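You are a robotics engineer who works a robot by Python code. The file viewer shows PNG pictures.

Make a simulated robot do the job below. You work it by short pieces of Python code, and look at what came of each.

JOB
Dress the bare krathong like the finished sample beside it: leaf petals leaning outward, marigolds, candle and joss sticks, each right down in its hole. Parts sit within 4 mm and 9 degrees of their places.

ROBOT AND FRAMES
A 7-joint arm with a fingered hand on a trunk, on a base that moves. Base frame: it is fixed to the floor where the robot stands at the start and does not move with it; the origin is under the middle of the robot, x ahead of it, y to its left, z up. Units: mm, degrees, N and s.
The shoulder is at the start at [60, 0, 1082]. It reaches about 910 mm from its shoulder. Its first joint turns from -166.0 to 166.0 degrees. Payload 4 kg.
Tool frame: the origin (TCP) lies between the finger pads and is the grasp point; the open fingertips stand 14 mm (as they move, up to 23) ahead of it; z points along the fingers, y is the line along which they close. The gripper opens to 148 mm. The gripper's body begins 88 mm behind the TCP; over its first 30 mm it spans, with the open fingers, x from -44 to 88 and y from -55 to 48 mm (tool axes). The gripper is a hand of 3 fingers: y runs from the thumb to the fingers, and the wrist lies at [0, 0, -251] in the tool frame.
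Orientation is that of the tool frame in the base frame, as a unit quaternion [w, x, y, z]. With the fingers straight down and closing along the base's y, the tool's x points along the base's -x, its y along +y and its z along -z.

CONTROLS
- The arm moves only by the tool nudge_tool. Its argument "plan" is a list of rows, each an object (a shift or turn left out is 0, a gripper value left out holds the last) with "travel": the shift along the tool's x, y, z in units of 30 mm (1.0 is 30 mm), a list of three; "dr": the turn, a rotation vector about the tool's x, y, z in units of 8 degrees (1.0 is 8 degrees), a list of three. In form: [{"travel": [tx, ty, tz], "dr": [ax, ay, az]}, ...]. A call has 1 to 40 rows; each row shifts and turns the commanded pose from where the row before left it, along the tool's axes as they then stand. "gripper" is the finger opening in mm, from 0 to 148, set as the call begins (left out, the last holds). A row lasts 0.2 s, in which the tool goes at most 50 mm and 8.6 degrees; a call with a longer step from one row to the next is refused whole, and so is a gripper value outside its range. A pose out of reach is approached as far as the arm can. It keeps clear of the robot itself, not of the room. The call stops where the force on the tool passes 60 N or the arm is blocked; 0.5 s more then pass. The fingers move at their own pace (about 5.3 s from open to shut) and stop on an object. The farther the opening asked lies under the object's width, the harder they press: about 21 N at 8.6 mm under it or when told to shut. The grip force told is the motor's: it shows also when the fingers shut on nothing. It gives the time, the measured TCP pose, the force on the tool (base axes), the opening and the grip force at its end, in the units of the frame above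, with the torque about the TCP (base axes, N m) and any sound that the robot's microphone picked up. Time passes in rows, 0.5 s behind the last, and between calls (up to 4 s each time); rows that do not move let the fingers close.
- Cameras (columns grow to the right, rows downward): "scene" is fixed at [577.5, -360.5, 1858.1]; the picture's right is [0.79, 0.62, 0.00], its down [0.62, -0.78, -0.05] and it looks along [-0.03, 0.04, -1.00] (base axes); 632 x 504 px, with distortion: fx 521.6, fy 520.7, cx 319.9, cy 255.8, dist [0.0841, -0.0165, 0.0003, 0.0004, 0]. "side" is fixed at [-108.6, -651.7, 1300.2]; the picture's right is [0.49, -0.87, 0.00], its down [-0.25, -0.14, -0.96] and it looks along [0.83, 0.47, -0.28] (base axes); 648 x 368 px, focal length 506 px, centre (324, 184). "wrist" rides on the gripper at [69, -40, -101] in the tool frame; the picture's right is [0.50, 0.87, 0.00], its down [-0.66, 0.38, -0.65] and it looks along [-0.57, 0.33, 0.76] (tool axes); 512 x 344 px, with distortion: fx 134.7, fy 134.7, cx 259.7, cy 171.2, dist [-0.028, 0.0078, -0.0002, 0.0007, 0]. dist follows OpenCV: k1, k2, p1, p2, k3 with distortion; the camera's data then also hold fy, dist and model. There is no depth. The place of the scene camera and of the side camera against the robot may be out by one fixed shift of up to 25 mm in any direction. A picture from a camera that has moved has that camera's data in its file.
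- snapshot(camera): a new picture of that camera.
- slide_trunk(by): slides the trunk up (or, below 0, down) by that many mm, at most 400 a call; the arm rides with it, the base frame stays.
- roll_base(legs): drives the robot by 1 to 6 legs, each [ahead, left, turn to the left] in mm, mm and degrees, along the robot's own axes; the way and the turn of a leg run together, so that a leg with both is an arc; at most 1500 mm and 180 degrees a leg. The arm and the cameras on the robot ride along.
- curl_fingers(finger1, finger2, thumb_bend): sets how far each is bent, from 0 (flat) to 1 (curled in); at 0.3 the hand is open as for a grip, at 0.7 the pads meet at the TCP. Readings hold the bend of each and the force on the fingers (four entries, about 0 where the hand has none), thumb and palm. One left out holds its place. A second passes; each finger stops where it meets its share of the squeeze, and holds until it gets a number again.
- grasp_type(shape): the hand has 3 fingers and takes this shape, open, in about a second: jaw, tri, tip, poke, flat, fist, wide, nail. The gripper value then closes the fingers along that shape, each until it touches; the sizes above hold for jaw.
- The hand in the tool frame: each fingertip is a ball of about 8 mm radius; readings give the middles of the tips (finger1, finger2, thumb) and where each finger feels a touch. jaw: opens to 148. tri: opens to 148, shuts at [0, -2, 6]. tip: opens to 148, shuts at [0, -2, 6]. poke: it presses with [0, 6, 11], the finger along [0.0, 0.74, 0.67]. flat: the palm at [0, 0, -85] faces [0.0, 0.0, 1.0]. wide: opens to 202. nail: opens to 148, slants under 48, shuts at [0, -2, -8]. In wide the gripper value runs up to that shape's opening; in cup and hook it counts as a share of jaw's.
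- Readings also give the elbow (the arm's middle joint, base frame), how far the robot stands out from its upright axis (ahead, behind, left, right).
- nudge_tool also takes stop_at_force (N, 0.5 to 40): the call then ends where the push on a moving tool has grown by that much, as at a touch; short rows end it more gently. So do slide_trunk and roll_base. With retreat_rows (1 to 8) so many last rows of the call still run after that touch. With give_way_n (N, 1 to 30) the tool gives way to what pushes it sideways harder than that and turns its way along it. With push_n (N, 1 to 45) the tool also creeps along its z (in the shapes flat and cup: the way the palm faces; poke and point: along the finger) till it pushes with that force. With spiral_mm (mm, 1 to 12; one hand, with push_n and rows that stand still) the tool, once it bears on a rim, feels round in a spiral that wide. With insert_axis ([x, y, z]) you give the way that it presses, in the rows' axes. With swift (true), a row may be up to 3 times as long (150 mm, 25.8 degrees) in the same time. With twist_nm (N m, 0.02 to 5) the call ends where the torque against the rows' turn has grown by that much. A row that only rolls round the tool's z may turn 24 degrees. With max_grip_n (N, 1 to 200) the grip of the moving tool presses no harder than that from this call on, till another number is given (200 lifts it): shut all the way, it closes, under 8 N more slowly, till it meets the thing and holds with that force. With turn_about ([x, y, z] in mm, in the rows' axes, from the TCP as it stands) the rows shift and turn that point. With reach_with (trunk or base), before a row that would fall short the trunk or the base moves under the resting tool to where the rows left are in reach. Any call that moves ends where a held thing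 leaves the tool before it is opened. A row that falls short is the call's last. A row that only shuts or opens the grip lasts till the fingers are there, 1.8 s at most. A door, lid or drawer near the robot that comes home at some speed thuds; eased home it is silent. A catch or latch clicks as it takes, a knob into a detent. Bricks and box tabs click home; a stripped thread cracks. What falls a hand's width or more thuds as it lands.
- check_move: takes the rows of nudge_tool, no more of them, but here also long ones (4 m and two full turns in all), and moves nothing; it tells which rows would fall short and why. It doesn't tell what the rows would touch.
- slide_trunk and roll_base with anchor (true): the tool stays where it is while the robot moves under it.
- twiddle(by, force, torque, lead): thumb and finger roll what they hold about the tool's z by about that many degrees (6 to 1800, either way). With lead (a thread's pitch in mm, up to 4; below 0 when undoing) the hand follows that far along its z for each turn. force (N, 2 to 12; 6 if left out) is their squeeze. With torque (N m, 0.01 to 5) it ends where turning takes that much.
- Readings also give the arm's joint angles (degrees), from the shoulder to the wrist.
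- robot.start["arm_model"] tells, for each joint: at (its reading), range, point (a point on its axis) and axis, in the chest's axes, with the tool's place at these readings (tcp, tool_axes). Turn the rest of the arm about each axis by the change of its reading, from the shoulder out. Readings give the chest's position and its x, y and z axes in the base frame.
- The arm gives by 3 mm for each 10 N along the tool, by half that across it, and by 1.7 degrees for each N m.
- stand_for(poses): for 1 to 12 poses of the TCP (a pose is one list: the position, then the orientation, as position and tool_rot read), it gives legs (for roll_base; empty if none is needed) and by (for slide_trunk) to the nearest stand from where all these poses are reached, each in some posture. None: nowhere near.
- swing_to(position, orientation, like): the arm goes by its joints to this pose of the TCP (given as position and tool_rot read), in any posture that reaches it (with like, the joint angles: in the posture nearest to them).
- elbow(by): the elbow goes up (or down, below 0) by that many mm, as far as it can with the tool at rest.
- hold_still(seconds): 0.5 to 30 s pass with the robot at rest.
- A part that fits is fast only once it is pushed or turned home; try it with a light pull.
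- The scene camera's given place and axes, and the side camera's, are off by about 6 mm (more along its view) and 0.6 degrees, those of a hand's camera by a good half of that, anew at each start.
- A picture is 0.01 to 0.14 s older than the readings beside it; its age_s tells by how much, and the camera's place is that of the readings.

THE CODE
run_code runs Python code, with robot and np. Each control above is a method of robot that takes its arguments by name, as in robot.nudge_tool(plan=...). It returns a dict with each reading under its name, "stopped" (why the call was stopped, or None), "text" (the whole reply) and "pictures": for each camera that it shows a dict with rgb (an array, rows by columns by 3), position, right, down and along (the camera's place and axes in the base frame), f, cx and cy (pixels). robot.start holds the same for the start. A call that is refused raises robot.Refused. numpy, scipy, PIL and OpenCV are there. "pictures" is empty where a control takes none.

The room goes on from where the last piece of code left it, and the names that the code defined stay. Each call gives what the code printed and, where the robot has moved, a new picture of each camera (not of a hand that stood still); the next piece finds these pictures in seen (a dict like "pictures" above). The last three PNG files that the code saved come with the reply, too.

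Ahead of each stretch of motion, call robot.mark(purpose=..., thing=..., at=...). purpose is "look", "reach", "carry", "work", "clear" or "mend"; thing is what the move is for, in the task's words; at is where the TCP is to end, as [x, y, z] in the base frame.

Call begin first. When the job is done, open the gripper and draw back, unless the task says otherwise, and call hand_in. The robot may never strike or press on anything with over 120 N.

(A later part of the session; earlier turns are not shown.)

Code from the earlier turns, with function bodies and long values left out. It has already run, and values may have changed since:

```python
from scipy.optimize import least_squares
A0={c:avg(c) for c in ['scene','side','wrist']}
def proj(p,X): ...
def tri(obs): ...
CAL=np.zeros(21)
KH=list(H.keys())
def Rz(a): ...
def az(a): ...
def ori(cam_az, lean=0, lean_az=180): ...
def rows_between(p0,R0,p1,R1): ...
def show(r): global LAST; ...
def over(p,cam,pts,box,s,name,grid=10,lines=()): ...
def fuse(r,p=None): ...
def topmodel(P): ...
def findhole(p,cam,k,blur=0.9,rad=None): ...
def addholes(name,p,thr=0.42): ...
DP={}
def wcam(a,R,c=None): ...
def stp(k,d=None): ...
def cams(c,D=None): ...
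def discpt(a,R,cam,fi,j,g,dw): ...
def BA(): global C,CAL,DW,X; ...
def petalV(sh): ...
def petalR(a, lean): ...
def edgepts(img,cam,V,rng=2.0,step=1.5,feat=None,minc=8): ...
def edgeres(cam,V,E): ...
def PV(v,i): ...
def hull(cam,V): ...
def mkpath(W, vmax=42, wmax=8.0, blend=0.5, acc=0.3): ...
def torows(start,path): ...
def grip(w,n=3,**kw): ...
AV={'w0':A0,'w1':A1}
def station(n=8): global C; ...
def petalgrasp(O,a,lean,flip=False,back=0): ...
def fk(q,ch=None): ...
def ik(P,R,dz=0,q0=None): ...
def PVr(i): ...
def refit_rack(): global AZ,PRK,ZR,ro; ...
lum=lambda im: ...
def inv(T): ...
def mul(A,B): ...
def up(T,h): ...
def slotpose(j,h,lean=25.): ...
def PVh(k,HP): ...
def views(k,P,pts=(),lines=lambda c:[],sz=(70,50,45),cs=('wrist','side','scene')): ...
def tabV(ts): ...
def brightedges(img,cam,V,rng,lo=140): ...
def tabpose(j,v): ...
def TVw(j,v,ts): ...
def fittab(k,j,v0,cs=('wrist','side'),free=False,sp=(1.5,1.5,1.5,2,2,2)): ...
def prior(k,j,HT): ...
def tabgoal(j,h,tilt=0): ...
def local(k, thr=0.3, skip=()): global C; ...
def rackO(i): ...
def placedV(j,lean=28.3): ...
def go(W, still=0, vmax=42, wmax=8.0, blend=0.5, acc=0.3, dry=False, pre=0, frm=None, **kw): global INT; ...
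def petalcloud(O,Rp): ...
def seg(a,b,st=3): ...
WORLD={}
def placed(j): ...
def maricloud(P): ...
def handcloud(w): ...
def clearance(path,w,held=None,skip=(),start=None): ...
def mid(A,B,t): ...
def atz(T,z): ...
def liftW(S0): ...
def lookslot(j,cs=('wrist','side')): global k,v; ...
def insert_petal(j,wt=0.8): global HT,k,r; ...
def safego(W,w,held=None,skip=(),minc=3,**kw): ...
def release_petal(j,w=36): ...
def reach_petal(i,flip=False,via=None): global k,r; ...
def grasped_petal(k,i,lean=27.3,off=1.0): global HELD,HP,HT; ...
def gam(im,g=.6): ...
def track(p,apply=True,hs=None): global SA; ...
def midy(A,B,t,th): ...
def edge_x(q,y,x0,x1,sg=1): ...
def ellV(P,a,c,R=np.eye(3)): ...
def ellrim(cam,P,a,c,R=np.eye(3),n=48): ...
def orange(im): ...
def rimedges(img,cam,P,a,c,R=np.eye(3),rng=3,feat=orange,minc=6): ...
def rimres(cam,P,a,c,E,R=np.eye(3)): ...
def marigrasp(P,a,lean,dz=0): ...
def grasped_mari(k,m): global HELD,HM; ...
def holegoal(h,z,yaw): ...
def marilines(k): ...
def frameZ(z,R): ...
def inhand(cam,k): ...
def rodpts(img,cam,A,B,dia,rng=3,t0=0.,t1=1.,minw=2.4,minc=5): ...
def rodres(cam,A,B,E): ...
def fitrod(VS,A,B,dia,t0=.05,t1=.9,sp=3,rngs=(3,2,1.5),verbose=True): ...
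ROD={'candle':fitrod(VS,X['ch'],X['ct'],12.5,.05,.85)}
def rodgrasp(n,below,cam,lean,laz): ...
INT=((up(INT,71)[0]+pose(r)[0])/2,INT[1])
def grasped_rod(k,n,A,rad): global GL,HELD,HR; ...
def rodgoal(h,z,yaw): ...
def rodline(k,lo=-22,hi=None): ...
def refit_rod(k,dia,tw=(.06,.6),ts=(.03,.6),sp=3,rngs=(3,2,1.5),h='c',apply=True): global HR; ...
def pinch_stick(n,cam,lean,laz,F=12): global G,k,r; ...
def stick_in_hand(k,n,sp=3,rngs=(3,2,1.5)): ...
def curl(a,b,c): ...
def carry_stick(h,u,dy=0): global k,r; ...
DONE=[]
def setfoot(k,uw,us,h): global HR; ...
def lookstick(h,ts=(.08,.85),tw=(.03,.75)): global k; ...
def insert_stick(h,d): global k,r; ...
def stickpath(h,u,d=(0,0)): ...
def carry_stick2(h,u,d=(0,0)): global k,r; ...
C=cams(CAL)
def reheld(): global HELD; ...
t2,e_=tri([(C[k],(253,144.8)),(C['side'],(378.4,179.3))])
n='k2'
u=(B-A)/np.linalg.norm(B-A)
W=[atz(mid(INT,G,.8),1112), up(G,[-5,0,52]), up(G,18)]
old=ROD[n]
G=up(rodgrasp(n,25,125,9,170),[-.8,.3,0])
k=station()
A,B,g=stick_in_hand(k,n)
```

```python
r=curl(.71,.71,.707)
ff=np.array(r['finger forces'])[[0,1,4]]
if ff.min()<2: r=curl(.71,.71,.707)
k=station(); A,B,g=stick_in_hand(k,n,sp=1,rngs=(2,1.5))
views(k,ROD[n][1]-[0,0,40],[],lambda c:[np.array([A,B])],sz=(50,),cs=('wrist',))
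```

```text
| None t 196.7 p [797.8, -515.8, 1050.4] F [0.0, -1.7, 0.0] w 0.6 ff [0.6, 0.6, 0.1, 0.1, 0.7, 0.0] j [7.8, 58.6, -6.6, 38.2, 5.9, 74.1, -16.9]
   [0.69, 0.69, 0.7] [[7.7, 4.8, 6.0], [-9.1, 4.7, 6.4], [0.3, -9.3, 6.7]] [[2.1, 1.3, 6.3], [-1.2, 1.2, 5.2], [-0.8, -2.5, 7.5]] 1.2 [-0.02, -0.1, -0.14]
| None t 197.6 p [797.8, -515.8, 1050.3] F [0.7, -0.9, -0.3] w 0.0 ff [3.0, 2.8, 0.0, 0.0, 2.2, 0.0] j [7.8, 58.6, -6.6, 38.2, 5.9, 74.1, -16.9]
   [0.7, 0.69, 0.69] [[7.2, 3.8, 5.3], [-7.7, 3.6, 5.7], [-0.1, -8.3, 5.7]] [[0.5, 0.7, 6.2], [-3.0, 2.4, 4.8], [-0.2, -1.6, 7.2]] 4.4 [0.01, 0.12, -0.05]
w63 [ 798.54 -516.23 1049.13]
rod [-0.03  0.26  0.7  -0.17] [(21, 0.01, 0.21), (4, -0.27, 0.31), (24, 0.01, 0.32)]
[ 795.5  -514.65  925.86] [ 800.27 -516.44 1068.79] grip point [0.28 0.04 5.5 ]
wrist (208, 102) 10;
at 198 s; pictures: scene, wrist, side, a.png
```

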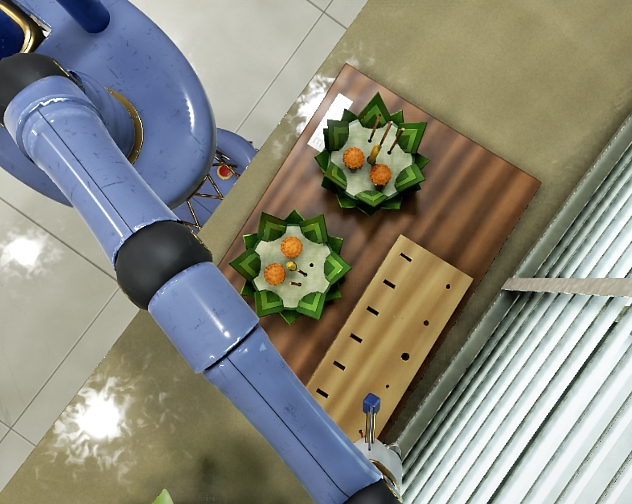

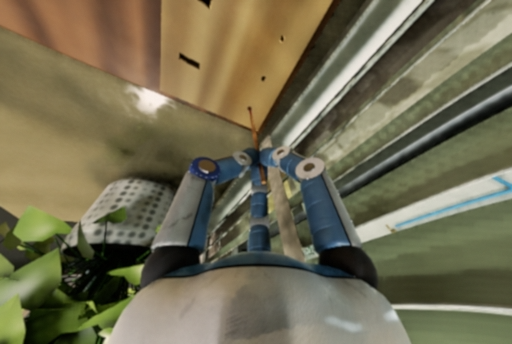

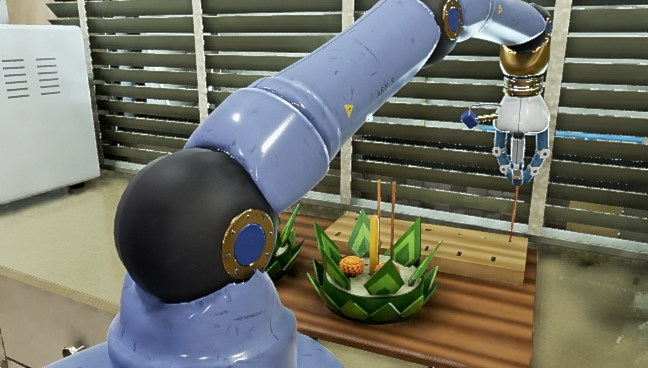

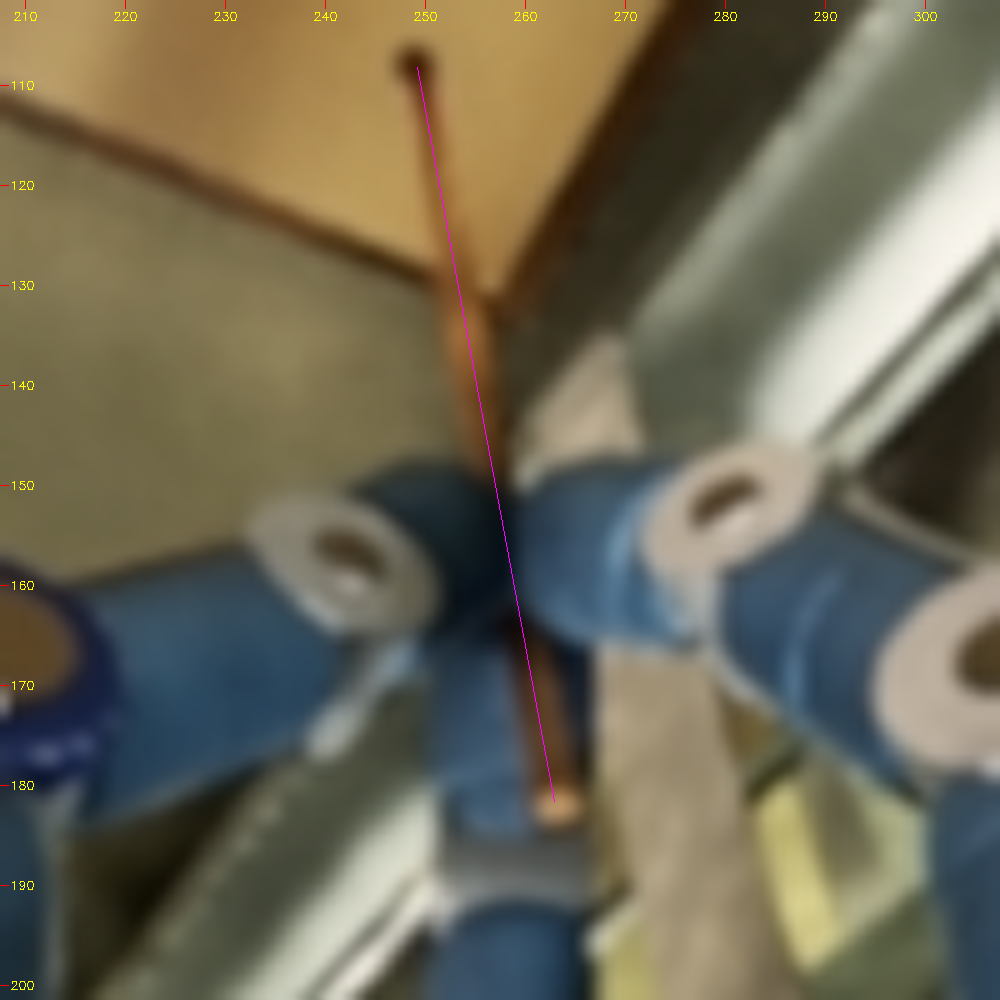

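```python
grasped_rod(k,n,A,2.5);h='j1';u=(B-A)/np.linalg.norm(B-A);f0=HR[0]-HR[1][:,2]*22;print(u,GL,f0)
H0=HELD[0].copy();gp=np.array([0,0,6.]);f1=f0*[.4,.4,1];uu=(gp-f1)/np.linalg.norm(gp-f1)
HR=(gp-uu*GL,frameZ(uu,HR[1]));reheld()
scores={}
for yw in (-5,0,5,10,15,20):
    scores[yw]=clearance([rodgoal(h,0,yw)],2,HELD,skip=('top',),start=rodgoal(h,58,yw))
YW=max(scores,key=scores.get);print(scores,YW)
HELD=(np.r_[HELD[0],H0,seg(gp,gp+[0,0,142])],2.5)
W=stickpath(h,u,(0,4))
print([w[0] for w in W]);print(clearance(mkpath([INT]+W,vmax=20,acc=.25,blend=.45),2,HELD));go(W,vmax=20,acc=.25,blend=.45,dry=True);
```

```text
[ 0.03 -0.01  1.  ] 117.43355011113175 [  8.67 -26.48 142.62]
clear 1 {'p0': (22.6, 0.5), 'M1': (23.6, 0.8), 'Candle': (19.7, 0.8), 'J3': (11.5, 0.8), 'J2': (3.7, 0.8)}
clear 1 {'p0': (22.6, 0.5), 'M1': (23.6, 0.8), 'Candle': (19.2, 0.8), 'J3': (14.0, 0.8), 'J2': (4.9, 0.8)}
clear 1 {'p0': (22.6, 0.5), 'M1': (23.6, 0.8), 'Candle': (18.7, 0.8), 'J3': (16.6, 0.8), 'J2': (6.0, 0.8)}
clear 1 {'p0': (22.6, 0.5), 'M1': (23.6, 0.8), 'Candle': (18.3, 0.8), 'J3': (19.0, 0.8), 'J2': (6.5, 0.5)}
clear 1 {'p0': (22.6, 0.5), 'M1': (23.6, 0.8), 'Candle': (17.9, 0.8), 'J3': (21.2, 0.8), 'J2': (5.4, 0.5)}
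clear 1 {'p0': (22.6, 0.5), 'M1': (23.6, 0.8), 'Candle': (17.6, 0.8), 'J3': (23.1, 0.8), 'J2': (4.2, 0.5)}
{-5: 3.7, 0: 4.9, 5: 6.0, 10: 6.5, 15: 5.4, 20: 4.2} 10
[array([ 798.04, -516.1 , 1087.58]), array([ 772.38, -505.85, 1119.58]), array([ 662.27, -350.35, 1165.  ]), array([ 565.27, -336.35, 1165.  ]), array([ 547.27, -338.35, 1120.61])]
clear 25 {'p0': (24.9, 24.8), 'M1': (17.2, 24.8), 'Candle': (19.9, 24.8), 'J2': (19.1, 24.8), 'blind': (12.7, 1.8)}
12.7
25 every row is in reach
at 198 s; pictures: scene, wrist, side
```

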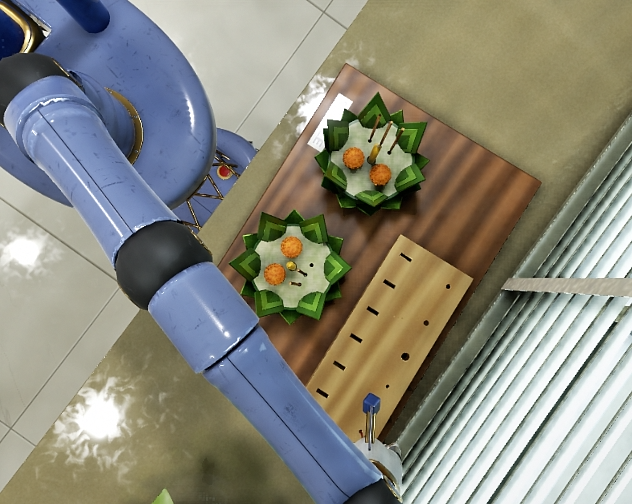

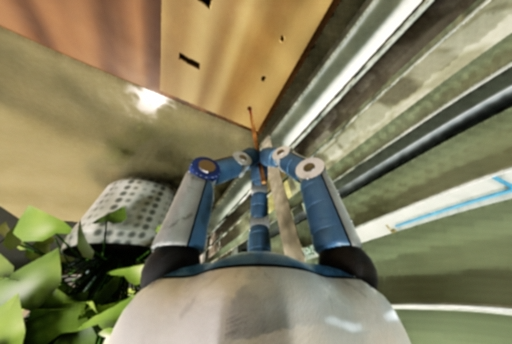

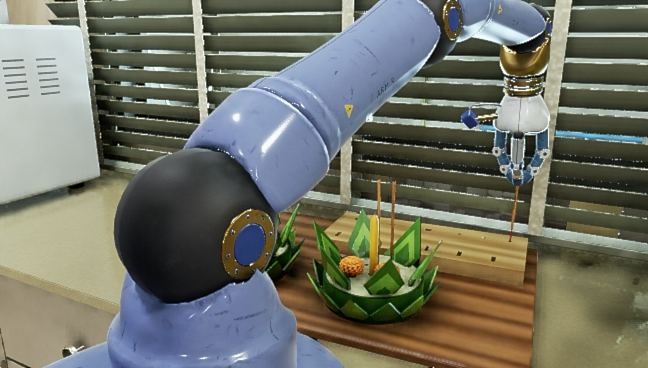

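```python
YW=9
carry_stick2(h,u,(0,4))
```

```text
clear 25 {'M1': (17.2, 24.8), 'Candle': (20.2, 24.8), 'J2': (19.1, 24.8), 'blind': (12.7, 1.8)}
| None t 203.0 p [546.0, -336.8, 1120.0] F [0.0, 0.6, -0.7] w 0.0 ff [2.9, 2.8, 0.0, 0.1, 2.1, 0.0] j [-11.8, 9.2, -3.2, 106.8, -0.7, 59.5, -5.1]
  rows 26 err [-1.27  1.54 -0.61] track [-1.19  1.48 -0.63] [-0.08  0.03  0.29] tips [[7.2, 3.8, 5.3], [-7.7, 3.6, 5.7], [0.3, -8.6, 4.8]]
w64 [ 547.29 -338.   1120.39]
[[ -0.14   4.17  35.78]
 [  0.04   4.36 201.21]]
wrist (206, 72) 10; side (310, 157) 9;
at 203 s; pictures: scene, wrist, side, a.png, b.png
```

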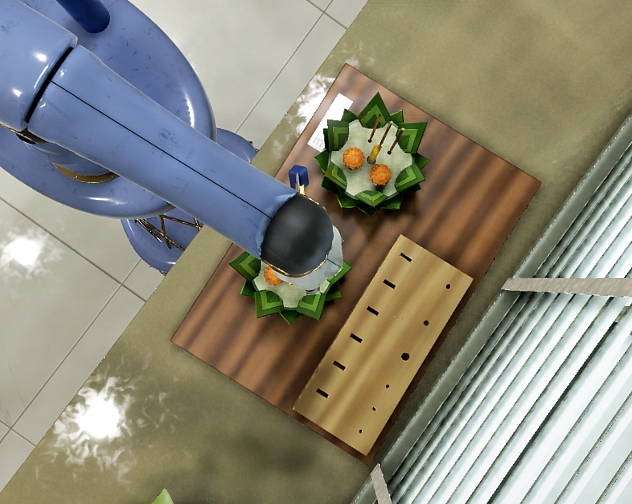

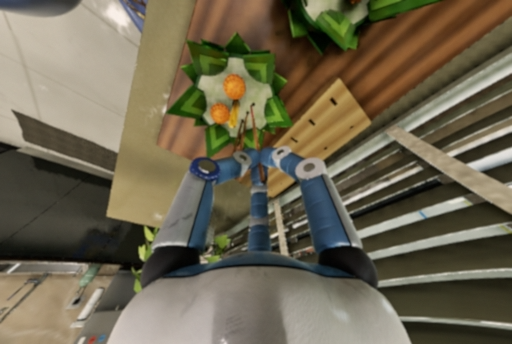

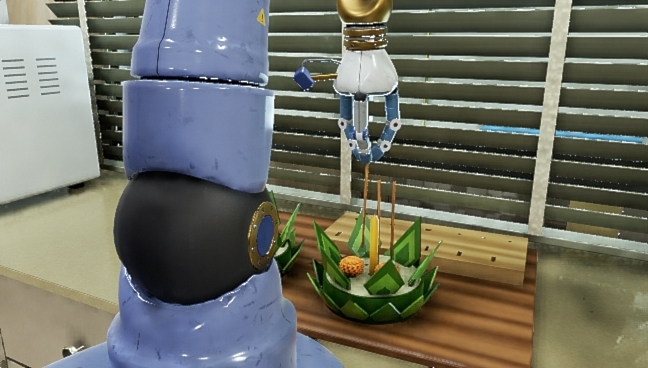

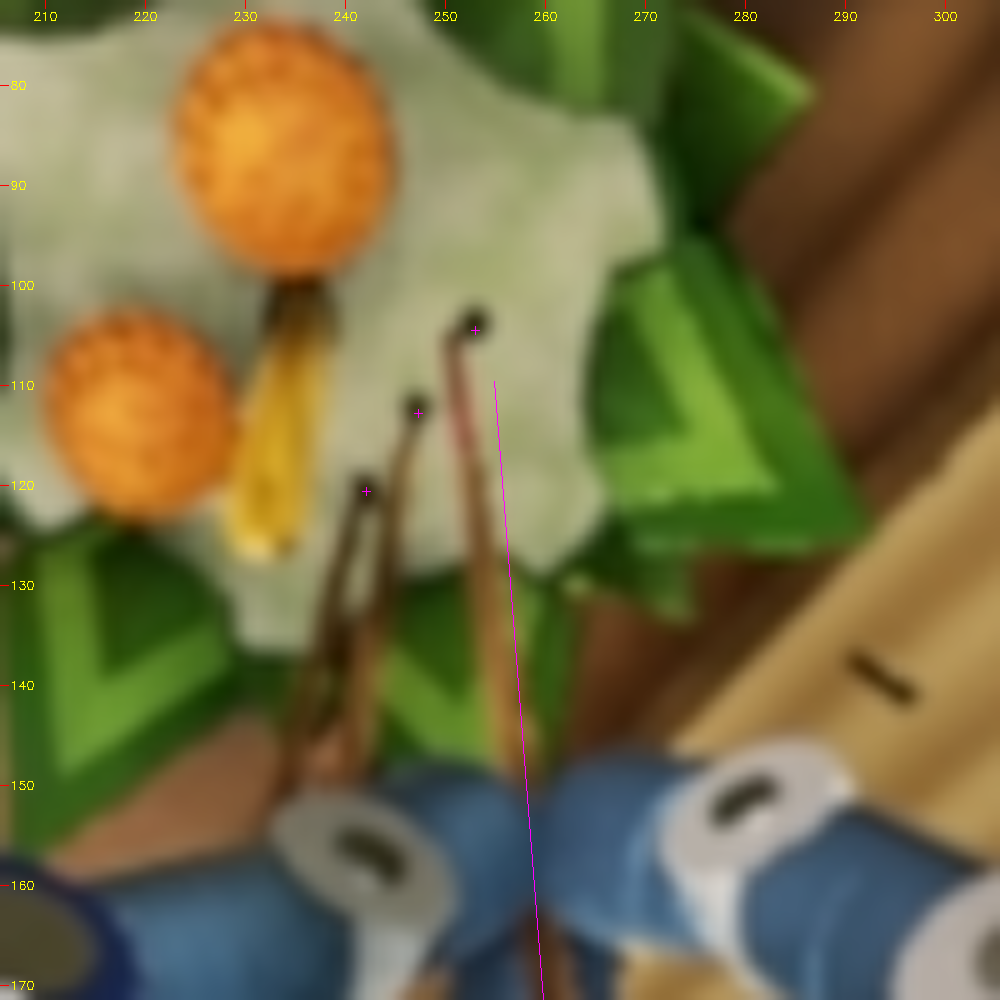

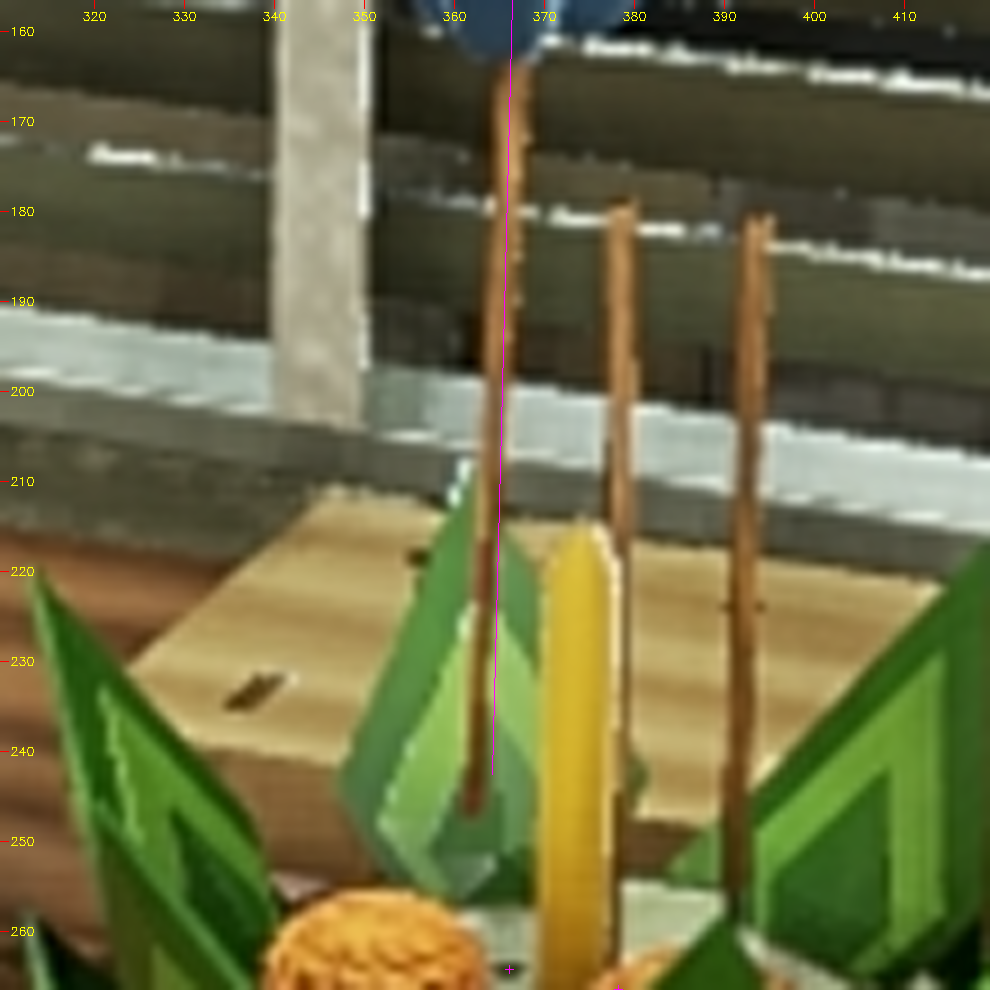

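```python
setfoot(k,(250.6,105),(361.8,246.8),h)
refit_rod(k,3.6,(.08,.75),(.02,.85),sp=1.5,rngs=(2,1.5),h=h);print('in hand',HR[0]-HR[1][:,2]*22);reheld()
print(rodgoal(h,35,YW), clearance([rodgoal(h,0,YW)],2,HELD,skip=('top',),start=rodgoal(h,35,YW)))
views(k,rodline(k)[0]+[0,0,50],[X[q] for q in KH[3:6]],lambda c:[rodline(k)],sz=(33,55),cs=('wrist','side'))
```

```text
foot [-9.71  3.71 32.27] [0.21 0.21] len 143.3125211512658 139.43355011113175
rod [ 0.55 -0.31  0.43 -0.95] [(18, -0.0, 0.11), (36, 0.02, 0.35)]
foot [-8.88  3.42 36.14] grip [  0.74   3.45 175.23] tilt [3.95 0.02]
in hand [  4.91 -19.38 143.91]
clear 1 {'p0': (22.6, 0.2), 'M1': (23.6, 0.5), 'Candle': (18.1, 0.8), 'J3': (17.4, 0.8), 'J2': (6.6, 0.8)}
(array([ 546.15, -341.45, 1097.48]), array([[-0.24,  0.96,  0.15],
       [ 0.97,  0.24, -0.01],
       [-0.04,  0.14, -0.99]])) 6.6
wrist (218, 86) 15; side (308, 159) 9;
at 203 s; pictures: a.png, b.png
```

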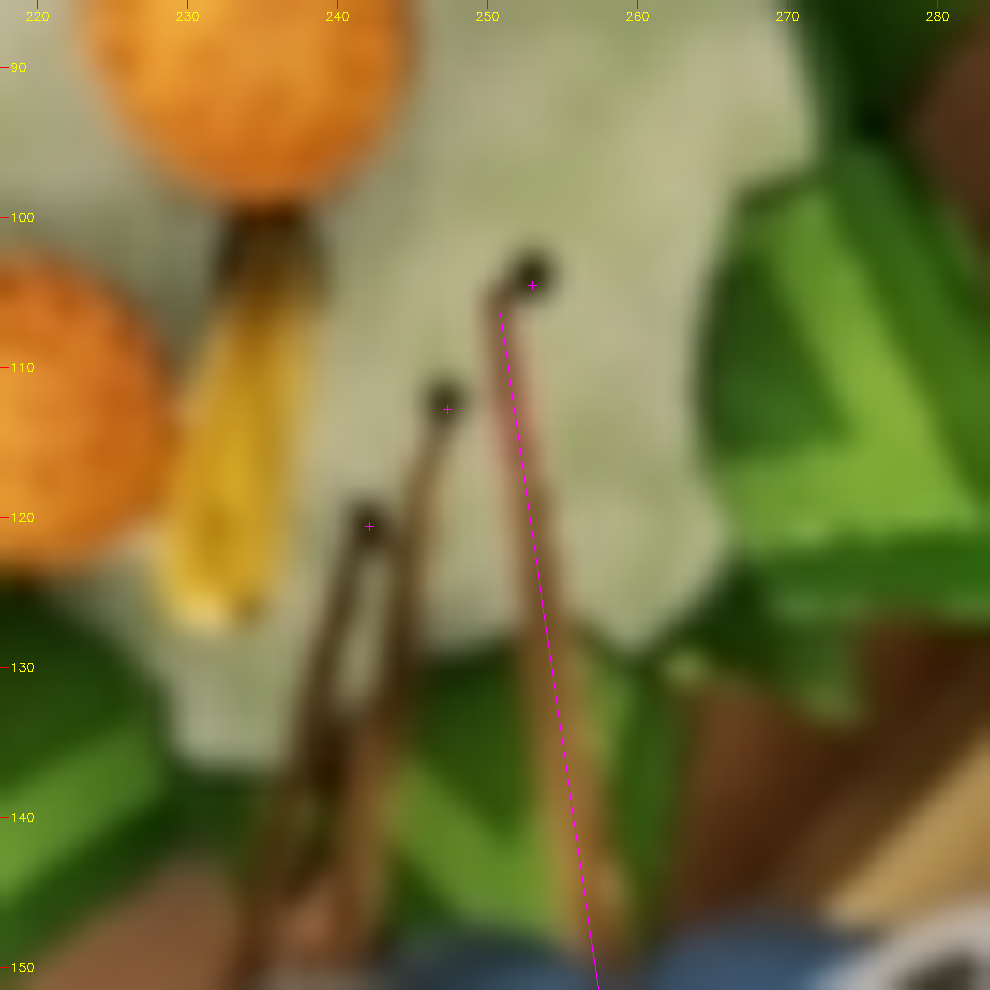

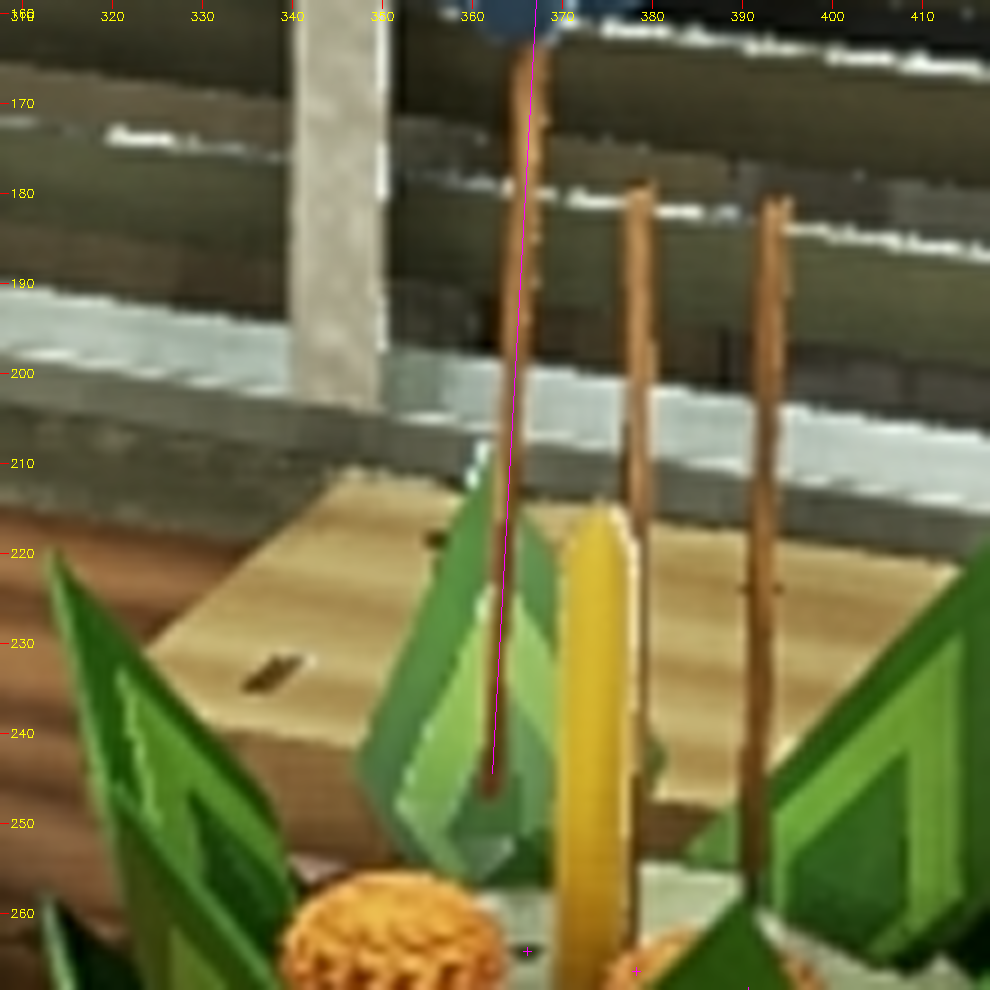

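```python
def localm(k,obs):
    global C
    P=np.array([X[h] for h in obs]);U=np.array(list(obs.values()))
    s=least_squares(lambda d:np.r_[d/[.5,.5,.5,.05,.05,.05],(proj(wcam(*stp(k,d)),P)-U).ravel()/.25],np.zeros(6),loss='soft_l1');DP[k]=s.x;C=cams(CAL)
    print('local',list(obs),s.x[:3],'rms',(proj(C[k],P)-U).std().round(2))
localm(k,{'j1':(253.0,103.8),'j2':(247.1,112.2),'j3':(242.0,120.2)})
refit_rod(k,3.6,(.08,.75),(.02,.85),sp=1.5,rngs=(2,1.5),h=h);print('in hand',HR[0]-HR[1][:,2]*22);reheld()
r=safego([rodgoal(h,35,YW)],2,HELD,skip=('top',),frm=stp(k),vmax=7,wmax=2,acc=.4)
lookstick(h)
```

```text
local ['j1', 'j2', 'j3'] [ 0.59 -0.49  0.17] rms 0.1
rod [-0.71  0.51 -0.31  0.42] [(18, -0.0, 0.08), (36, 0.0, 0.35)]
foot [-8.97  3.42 36.31] grip [  1.02   3.38 175.42] tilt [ 4.11 -0.01]
in hand [  5.59 -19.95 143.85]
clear 5 {'M1': (19.6, 1.5), 'Candle': (21.7, 0.0), 'J2': (8.9, 4.8)}
| None t 204.4 p [545.9, -342.1, 1097.6] F [1.0, -0.2, -0.4] w 0.0 ff [2.9, 2.8, 0.1, 0.0, 2.0, 0.0] j [-11.9, 7.8, -3.4, 113.4, -1.6, 50.4, -4.2]
  rows 5 err [-0.54 -0.23  0.07] track [ 0.33 -0.69  0.11] [-0.1   0.12  0.04] tips [[7.2, 3.8, 5.3], [-7.7, 3.6, 5.7], [0.3, -8.6, 4.8]]
w65 [ 546.34 -343.45 1097.25]
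expected [-0.28 -1.52 12.73]
rod [-0.52  0.27 -0.98  1.32] [(19, -0.0, 0.19), (29, -0.01, 0.46)]
foot [-0.81 -1.25 12.73] grip [ -1.09  -0.27 152.16] tilt [-0.12  0.41]
in hand [  5.97 -20.38 143.77]
wrist (219, 83) 15; side (317, 183) 10;
at 204 s; pictures: scene, wrist, side, a.png, b.png
```

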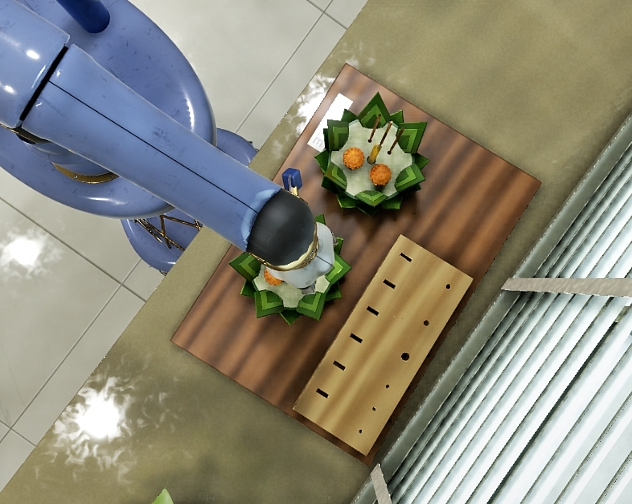

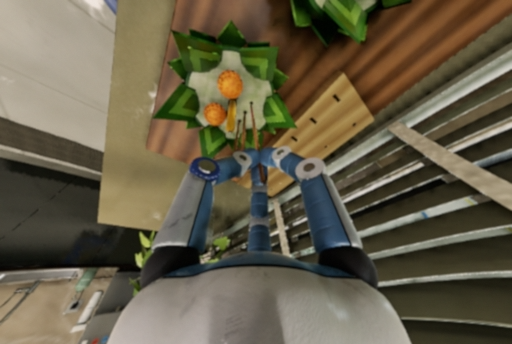

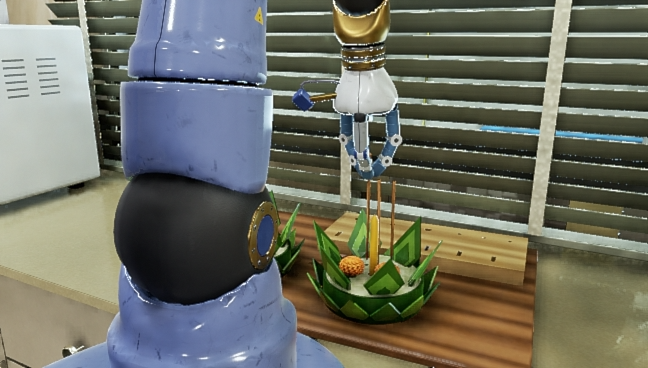

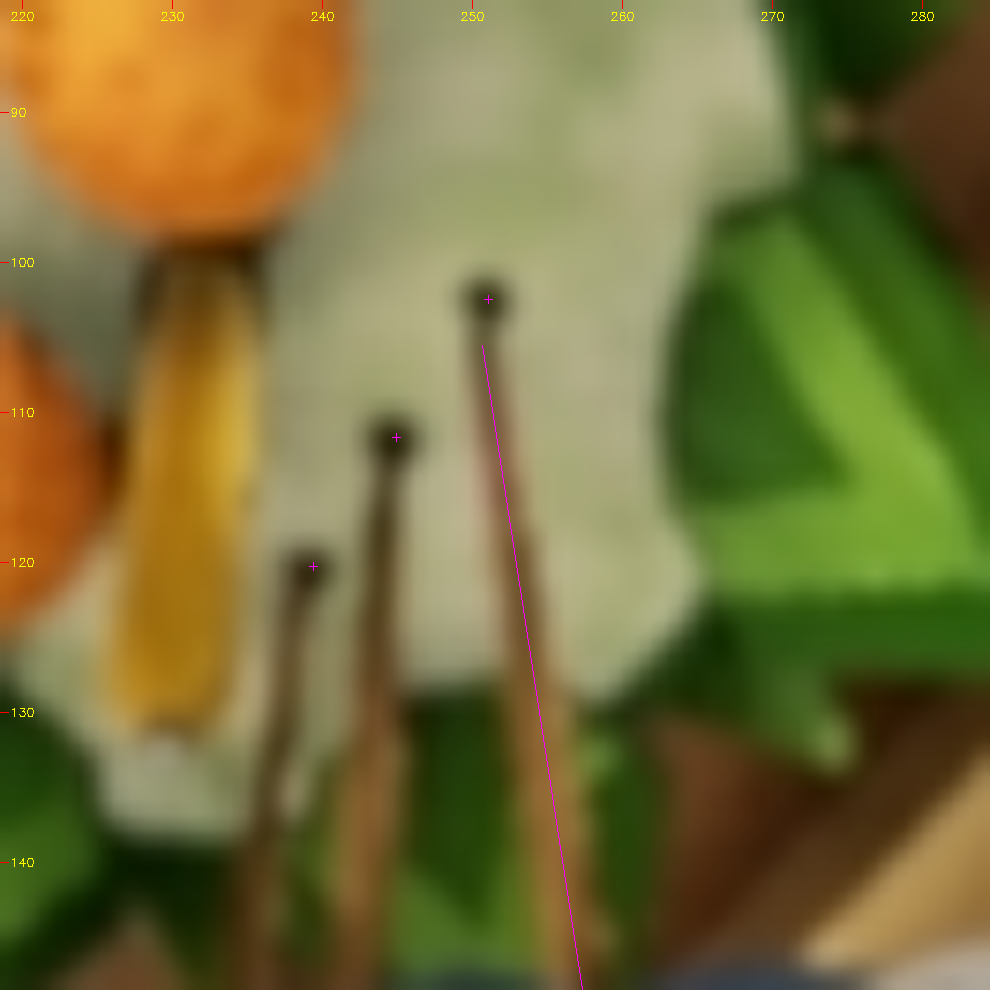

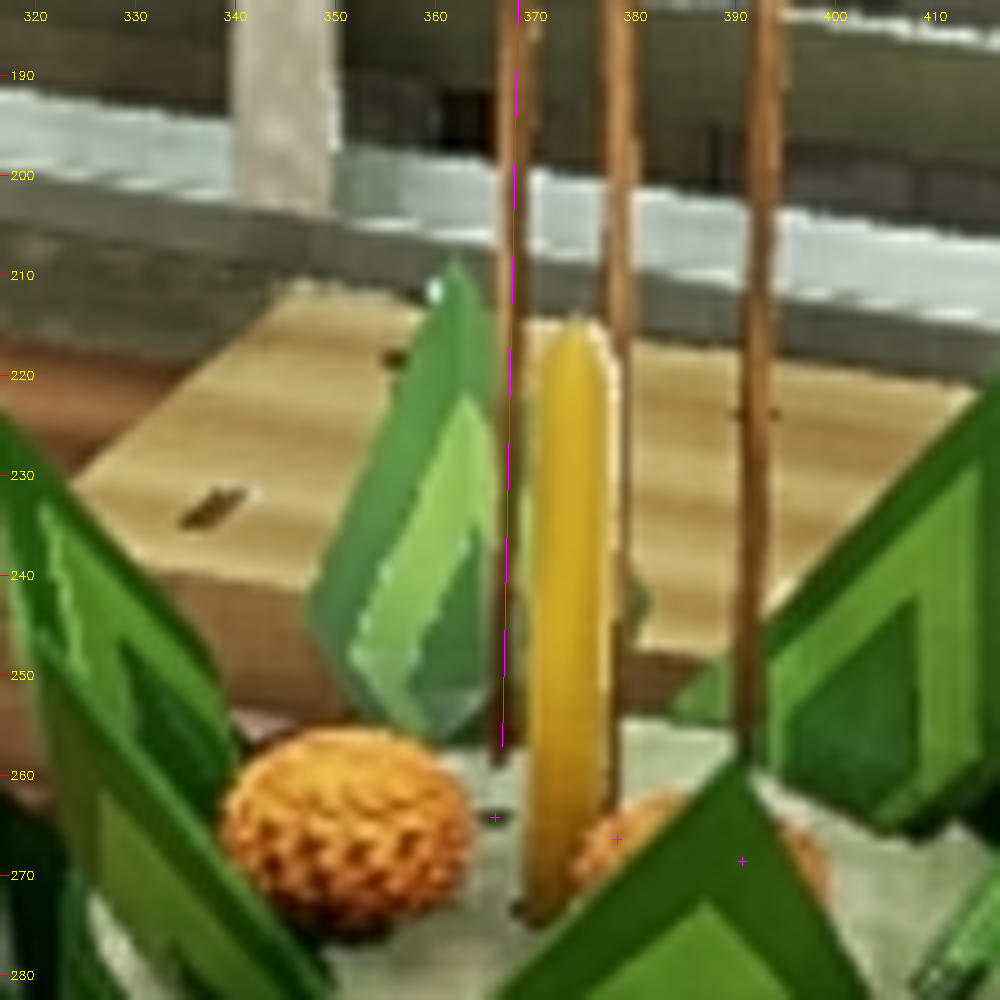

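```python
insert_stick(h,(.7,.9))
```

```text
| stopped in row 11: the force on the tool changed by as much as was asked; the commanded pose now lies on the row's line, as far along as the tool got t 207.3 p [545.3, -341.0, 1062.8] F [-0.9, 0.4, 1.0] w 0.0 ff [3.1, 3.2, 0.1, 0.0, 2.6, 0.0] j [-12.0, 10.7, -3.2, 116.5, -1.6, 44.3, -3.8]
  rows 11 err [-1.74  1.55  2.77] track [-1.08 -0.41  0.  ] [-0.08  0.1   0.04] tips [[7.2, 3.8, 5.3], [-7.3, 4.5, 5.5], [0.3, -8.6, 4.8]]
w66 [ 546.12 -341.34 1062.33]
mouth point [-1.18  0.98 -0.2 ]
wrist (209, 85) 11; side (306, 170) 8;
at 207 s; pictures: scene, wrist, side, a.png, b.png
```

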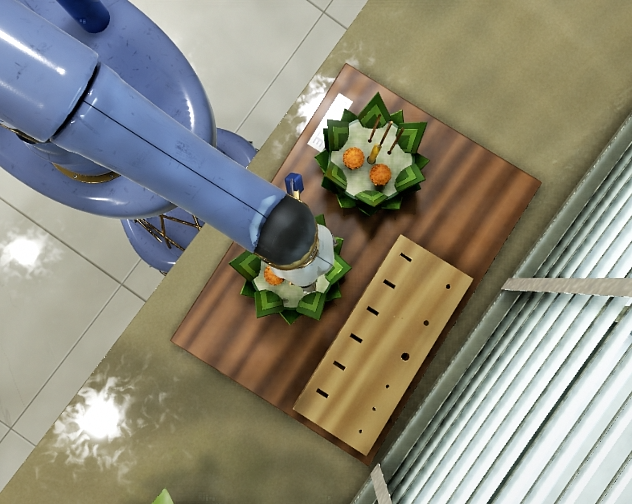

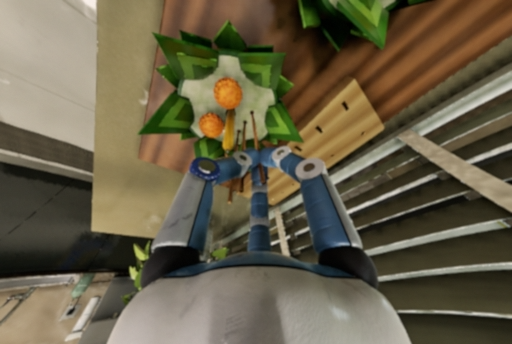

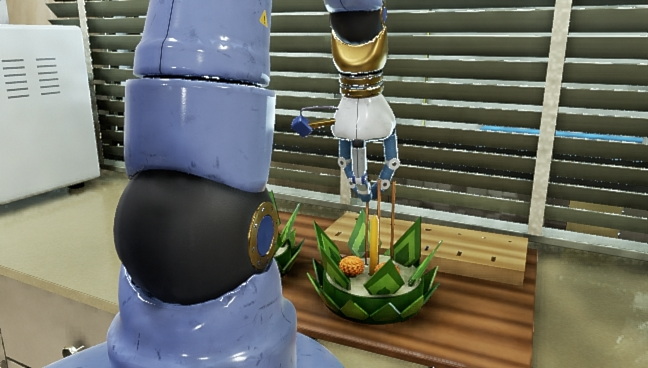

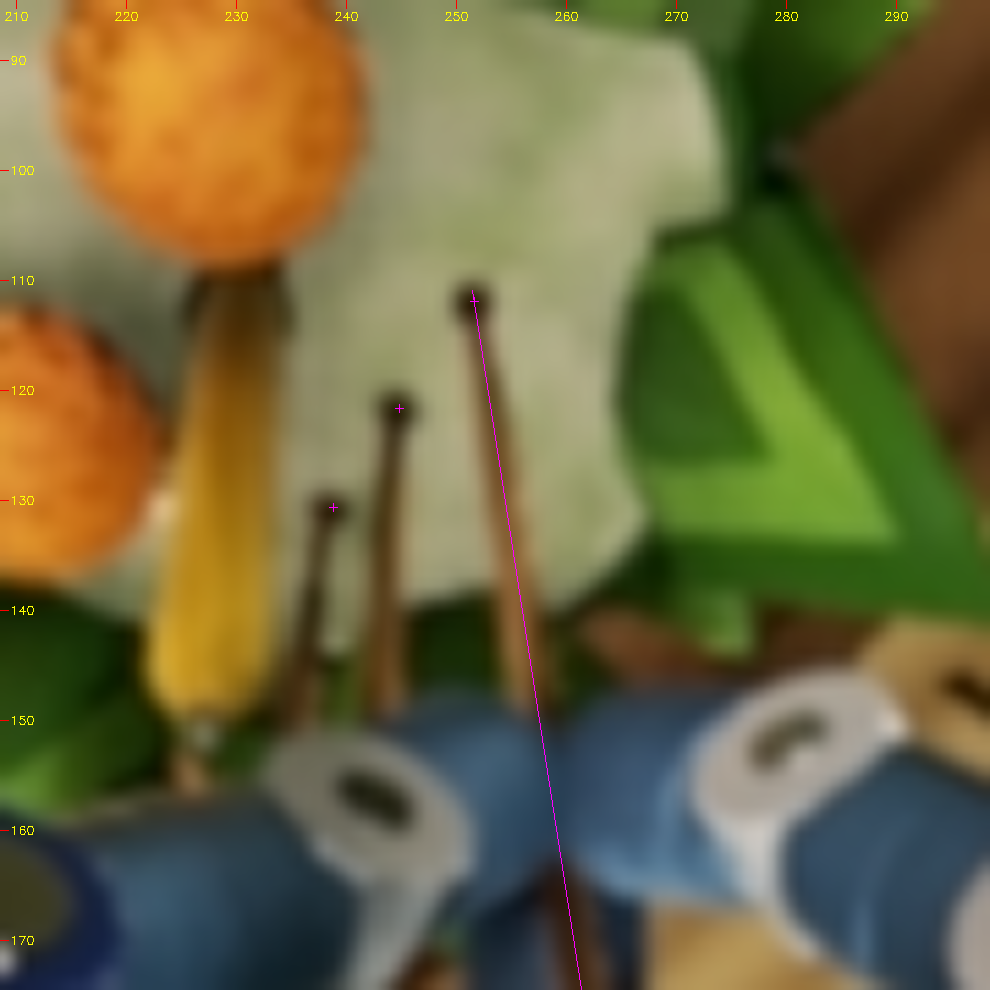

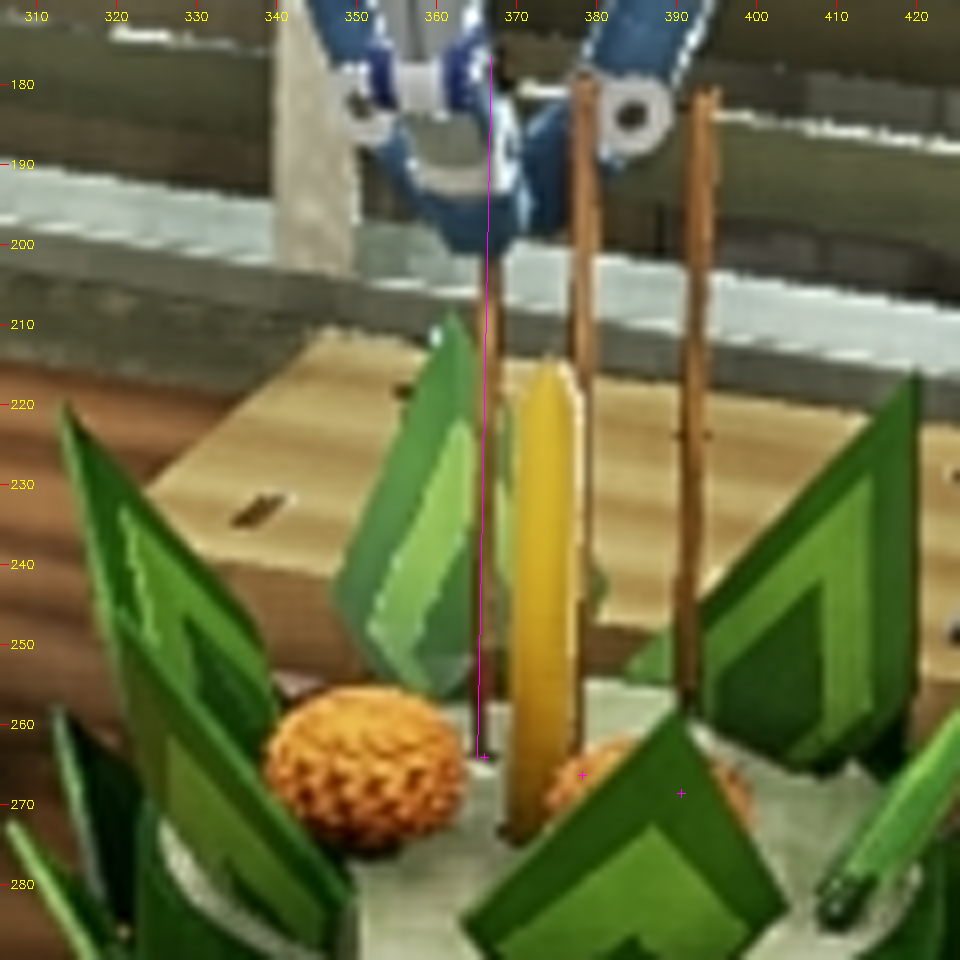

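```python
DONE.append('j1'); WORLD['J1']=(seg(X['j1'],X['j1']+[0,0,143]),3)
W=[up(INT,[0,0,72]),(np.array([440,-275,1200.]),ori(134,4,175))]
for w_ in (28,45,60): print(clearance(mkpath([INT]+W,vmax=20,acc=.3,blend=.4),w_,skip=('J1',)))
print(clearance(mkpath([INT]+W,vmax=20,acc=.3,blend=.4),28))
robot.mark(purpose='clear',thing='joss stick',at=W[-1][0].tolist())
r=safego(W,40,skip=('J1',),gripper=60,pre=3,vmax=20,acc=.3,blend=.4)
k=station(12)
views(k,X['c']+[0,0,55],[],lambda c:[],sz=(70,82,70))
```

```text
clear 14 {'Candle': (13.4, 0.0), 'J3': (18.8, 0.0), 'J2': (10.3, 0.0)}
10.3
clear 14 {'Candle': (12.0, 0.0), 'J3': (20.1, 0.0), 'J2': (15.5, 0.0)}
12.0
clear 14 {'Candle': (12.8, 0.0), 'J3': (21.4, 0.0), 'J2': (21.3, 0.0)}
12.8
clear 14 {'Candle': (13.4, 0.0), 'J3': (18.8, 0.0), 'J2': (10.3, 0.0), 'J1': (9.1, 0.5)}
9.1
clear 14 {'Candle': (12.1, 0.0), 'J3': (20.0, 0.0), 'J2': (13.8, 0.0)}
| None t 212.5 p [440.5, -274.1, 1199.2] F [-0.4, -0.2, 0.2] w 58.8 ff [0.0, 0.1, 0.0, 0.0, 0.0, 0.1] j [-18.7, -7.8, 4.3, 111.7, -1.3, 72.5, 9.2]
  rows 17 err [ 0.5  0.9 -0.8] track [ 0.57  0.86 -0.88] [0.18 0.05 0.07] tips [[31.4, 18.9, 5.7], [-33.5, 18.9, 6.1], [-0.5, -38.3, 5.5]]
w67 [ 440.82 -274.86 1199.21]
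wrist (184, 79) 7; side (292, 158) 6; scene (220, 195) 7;
at 213 s; pictures: scene, wrist, side, a.png, b.png, c.png
```

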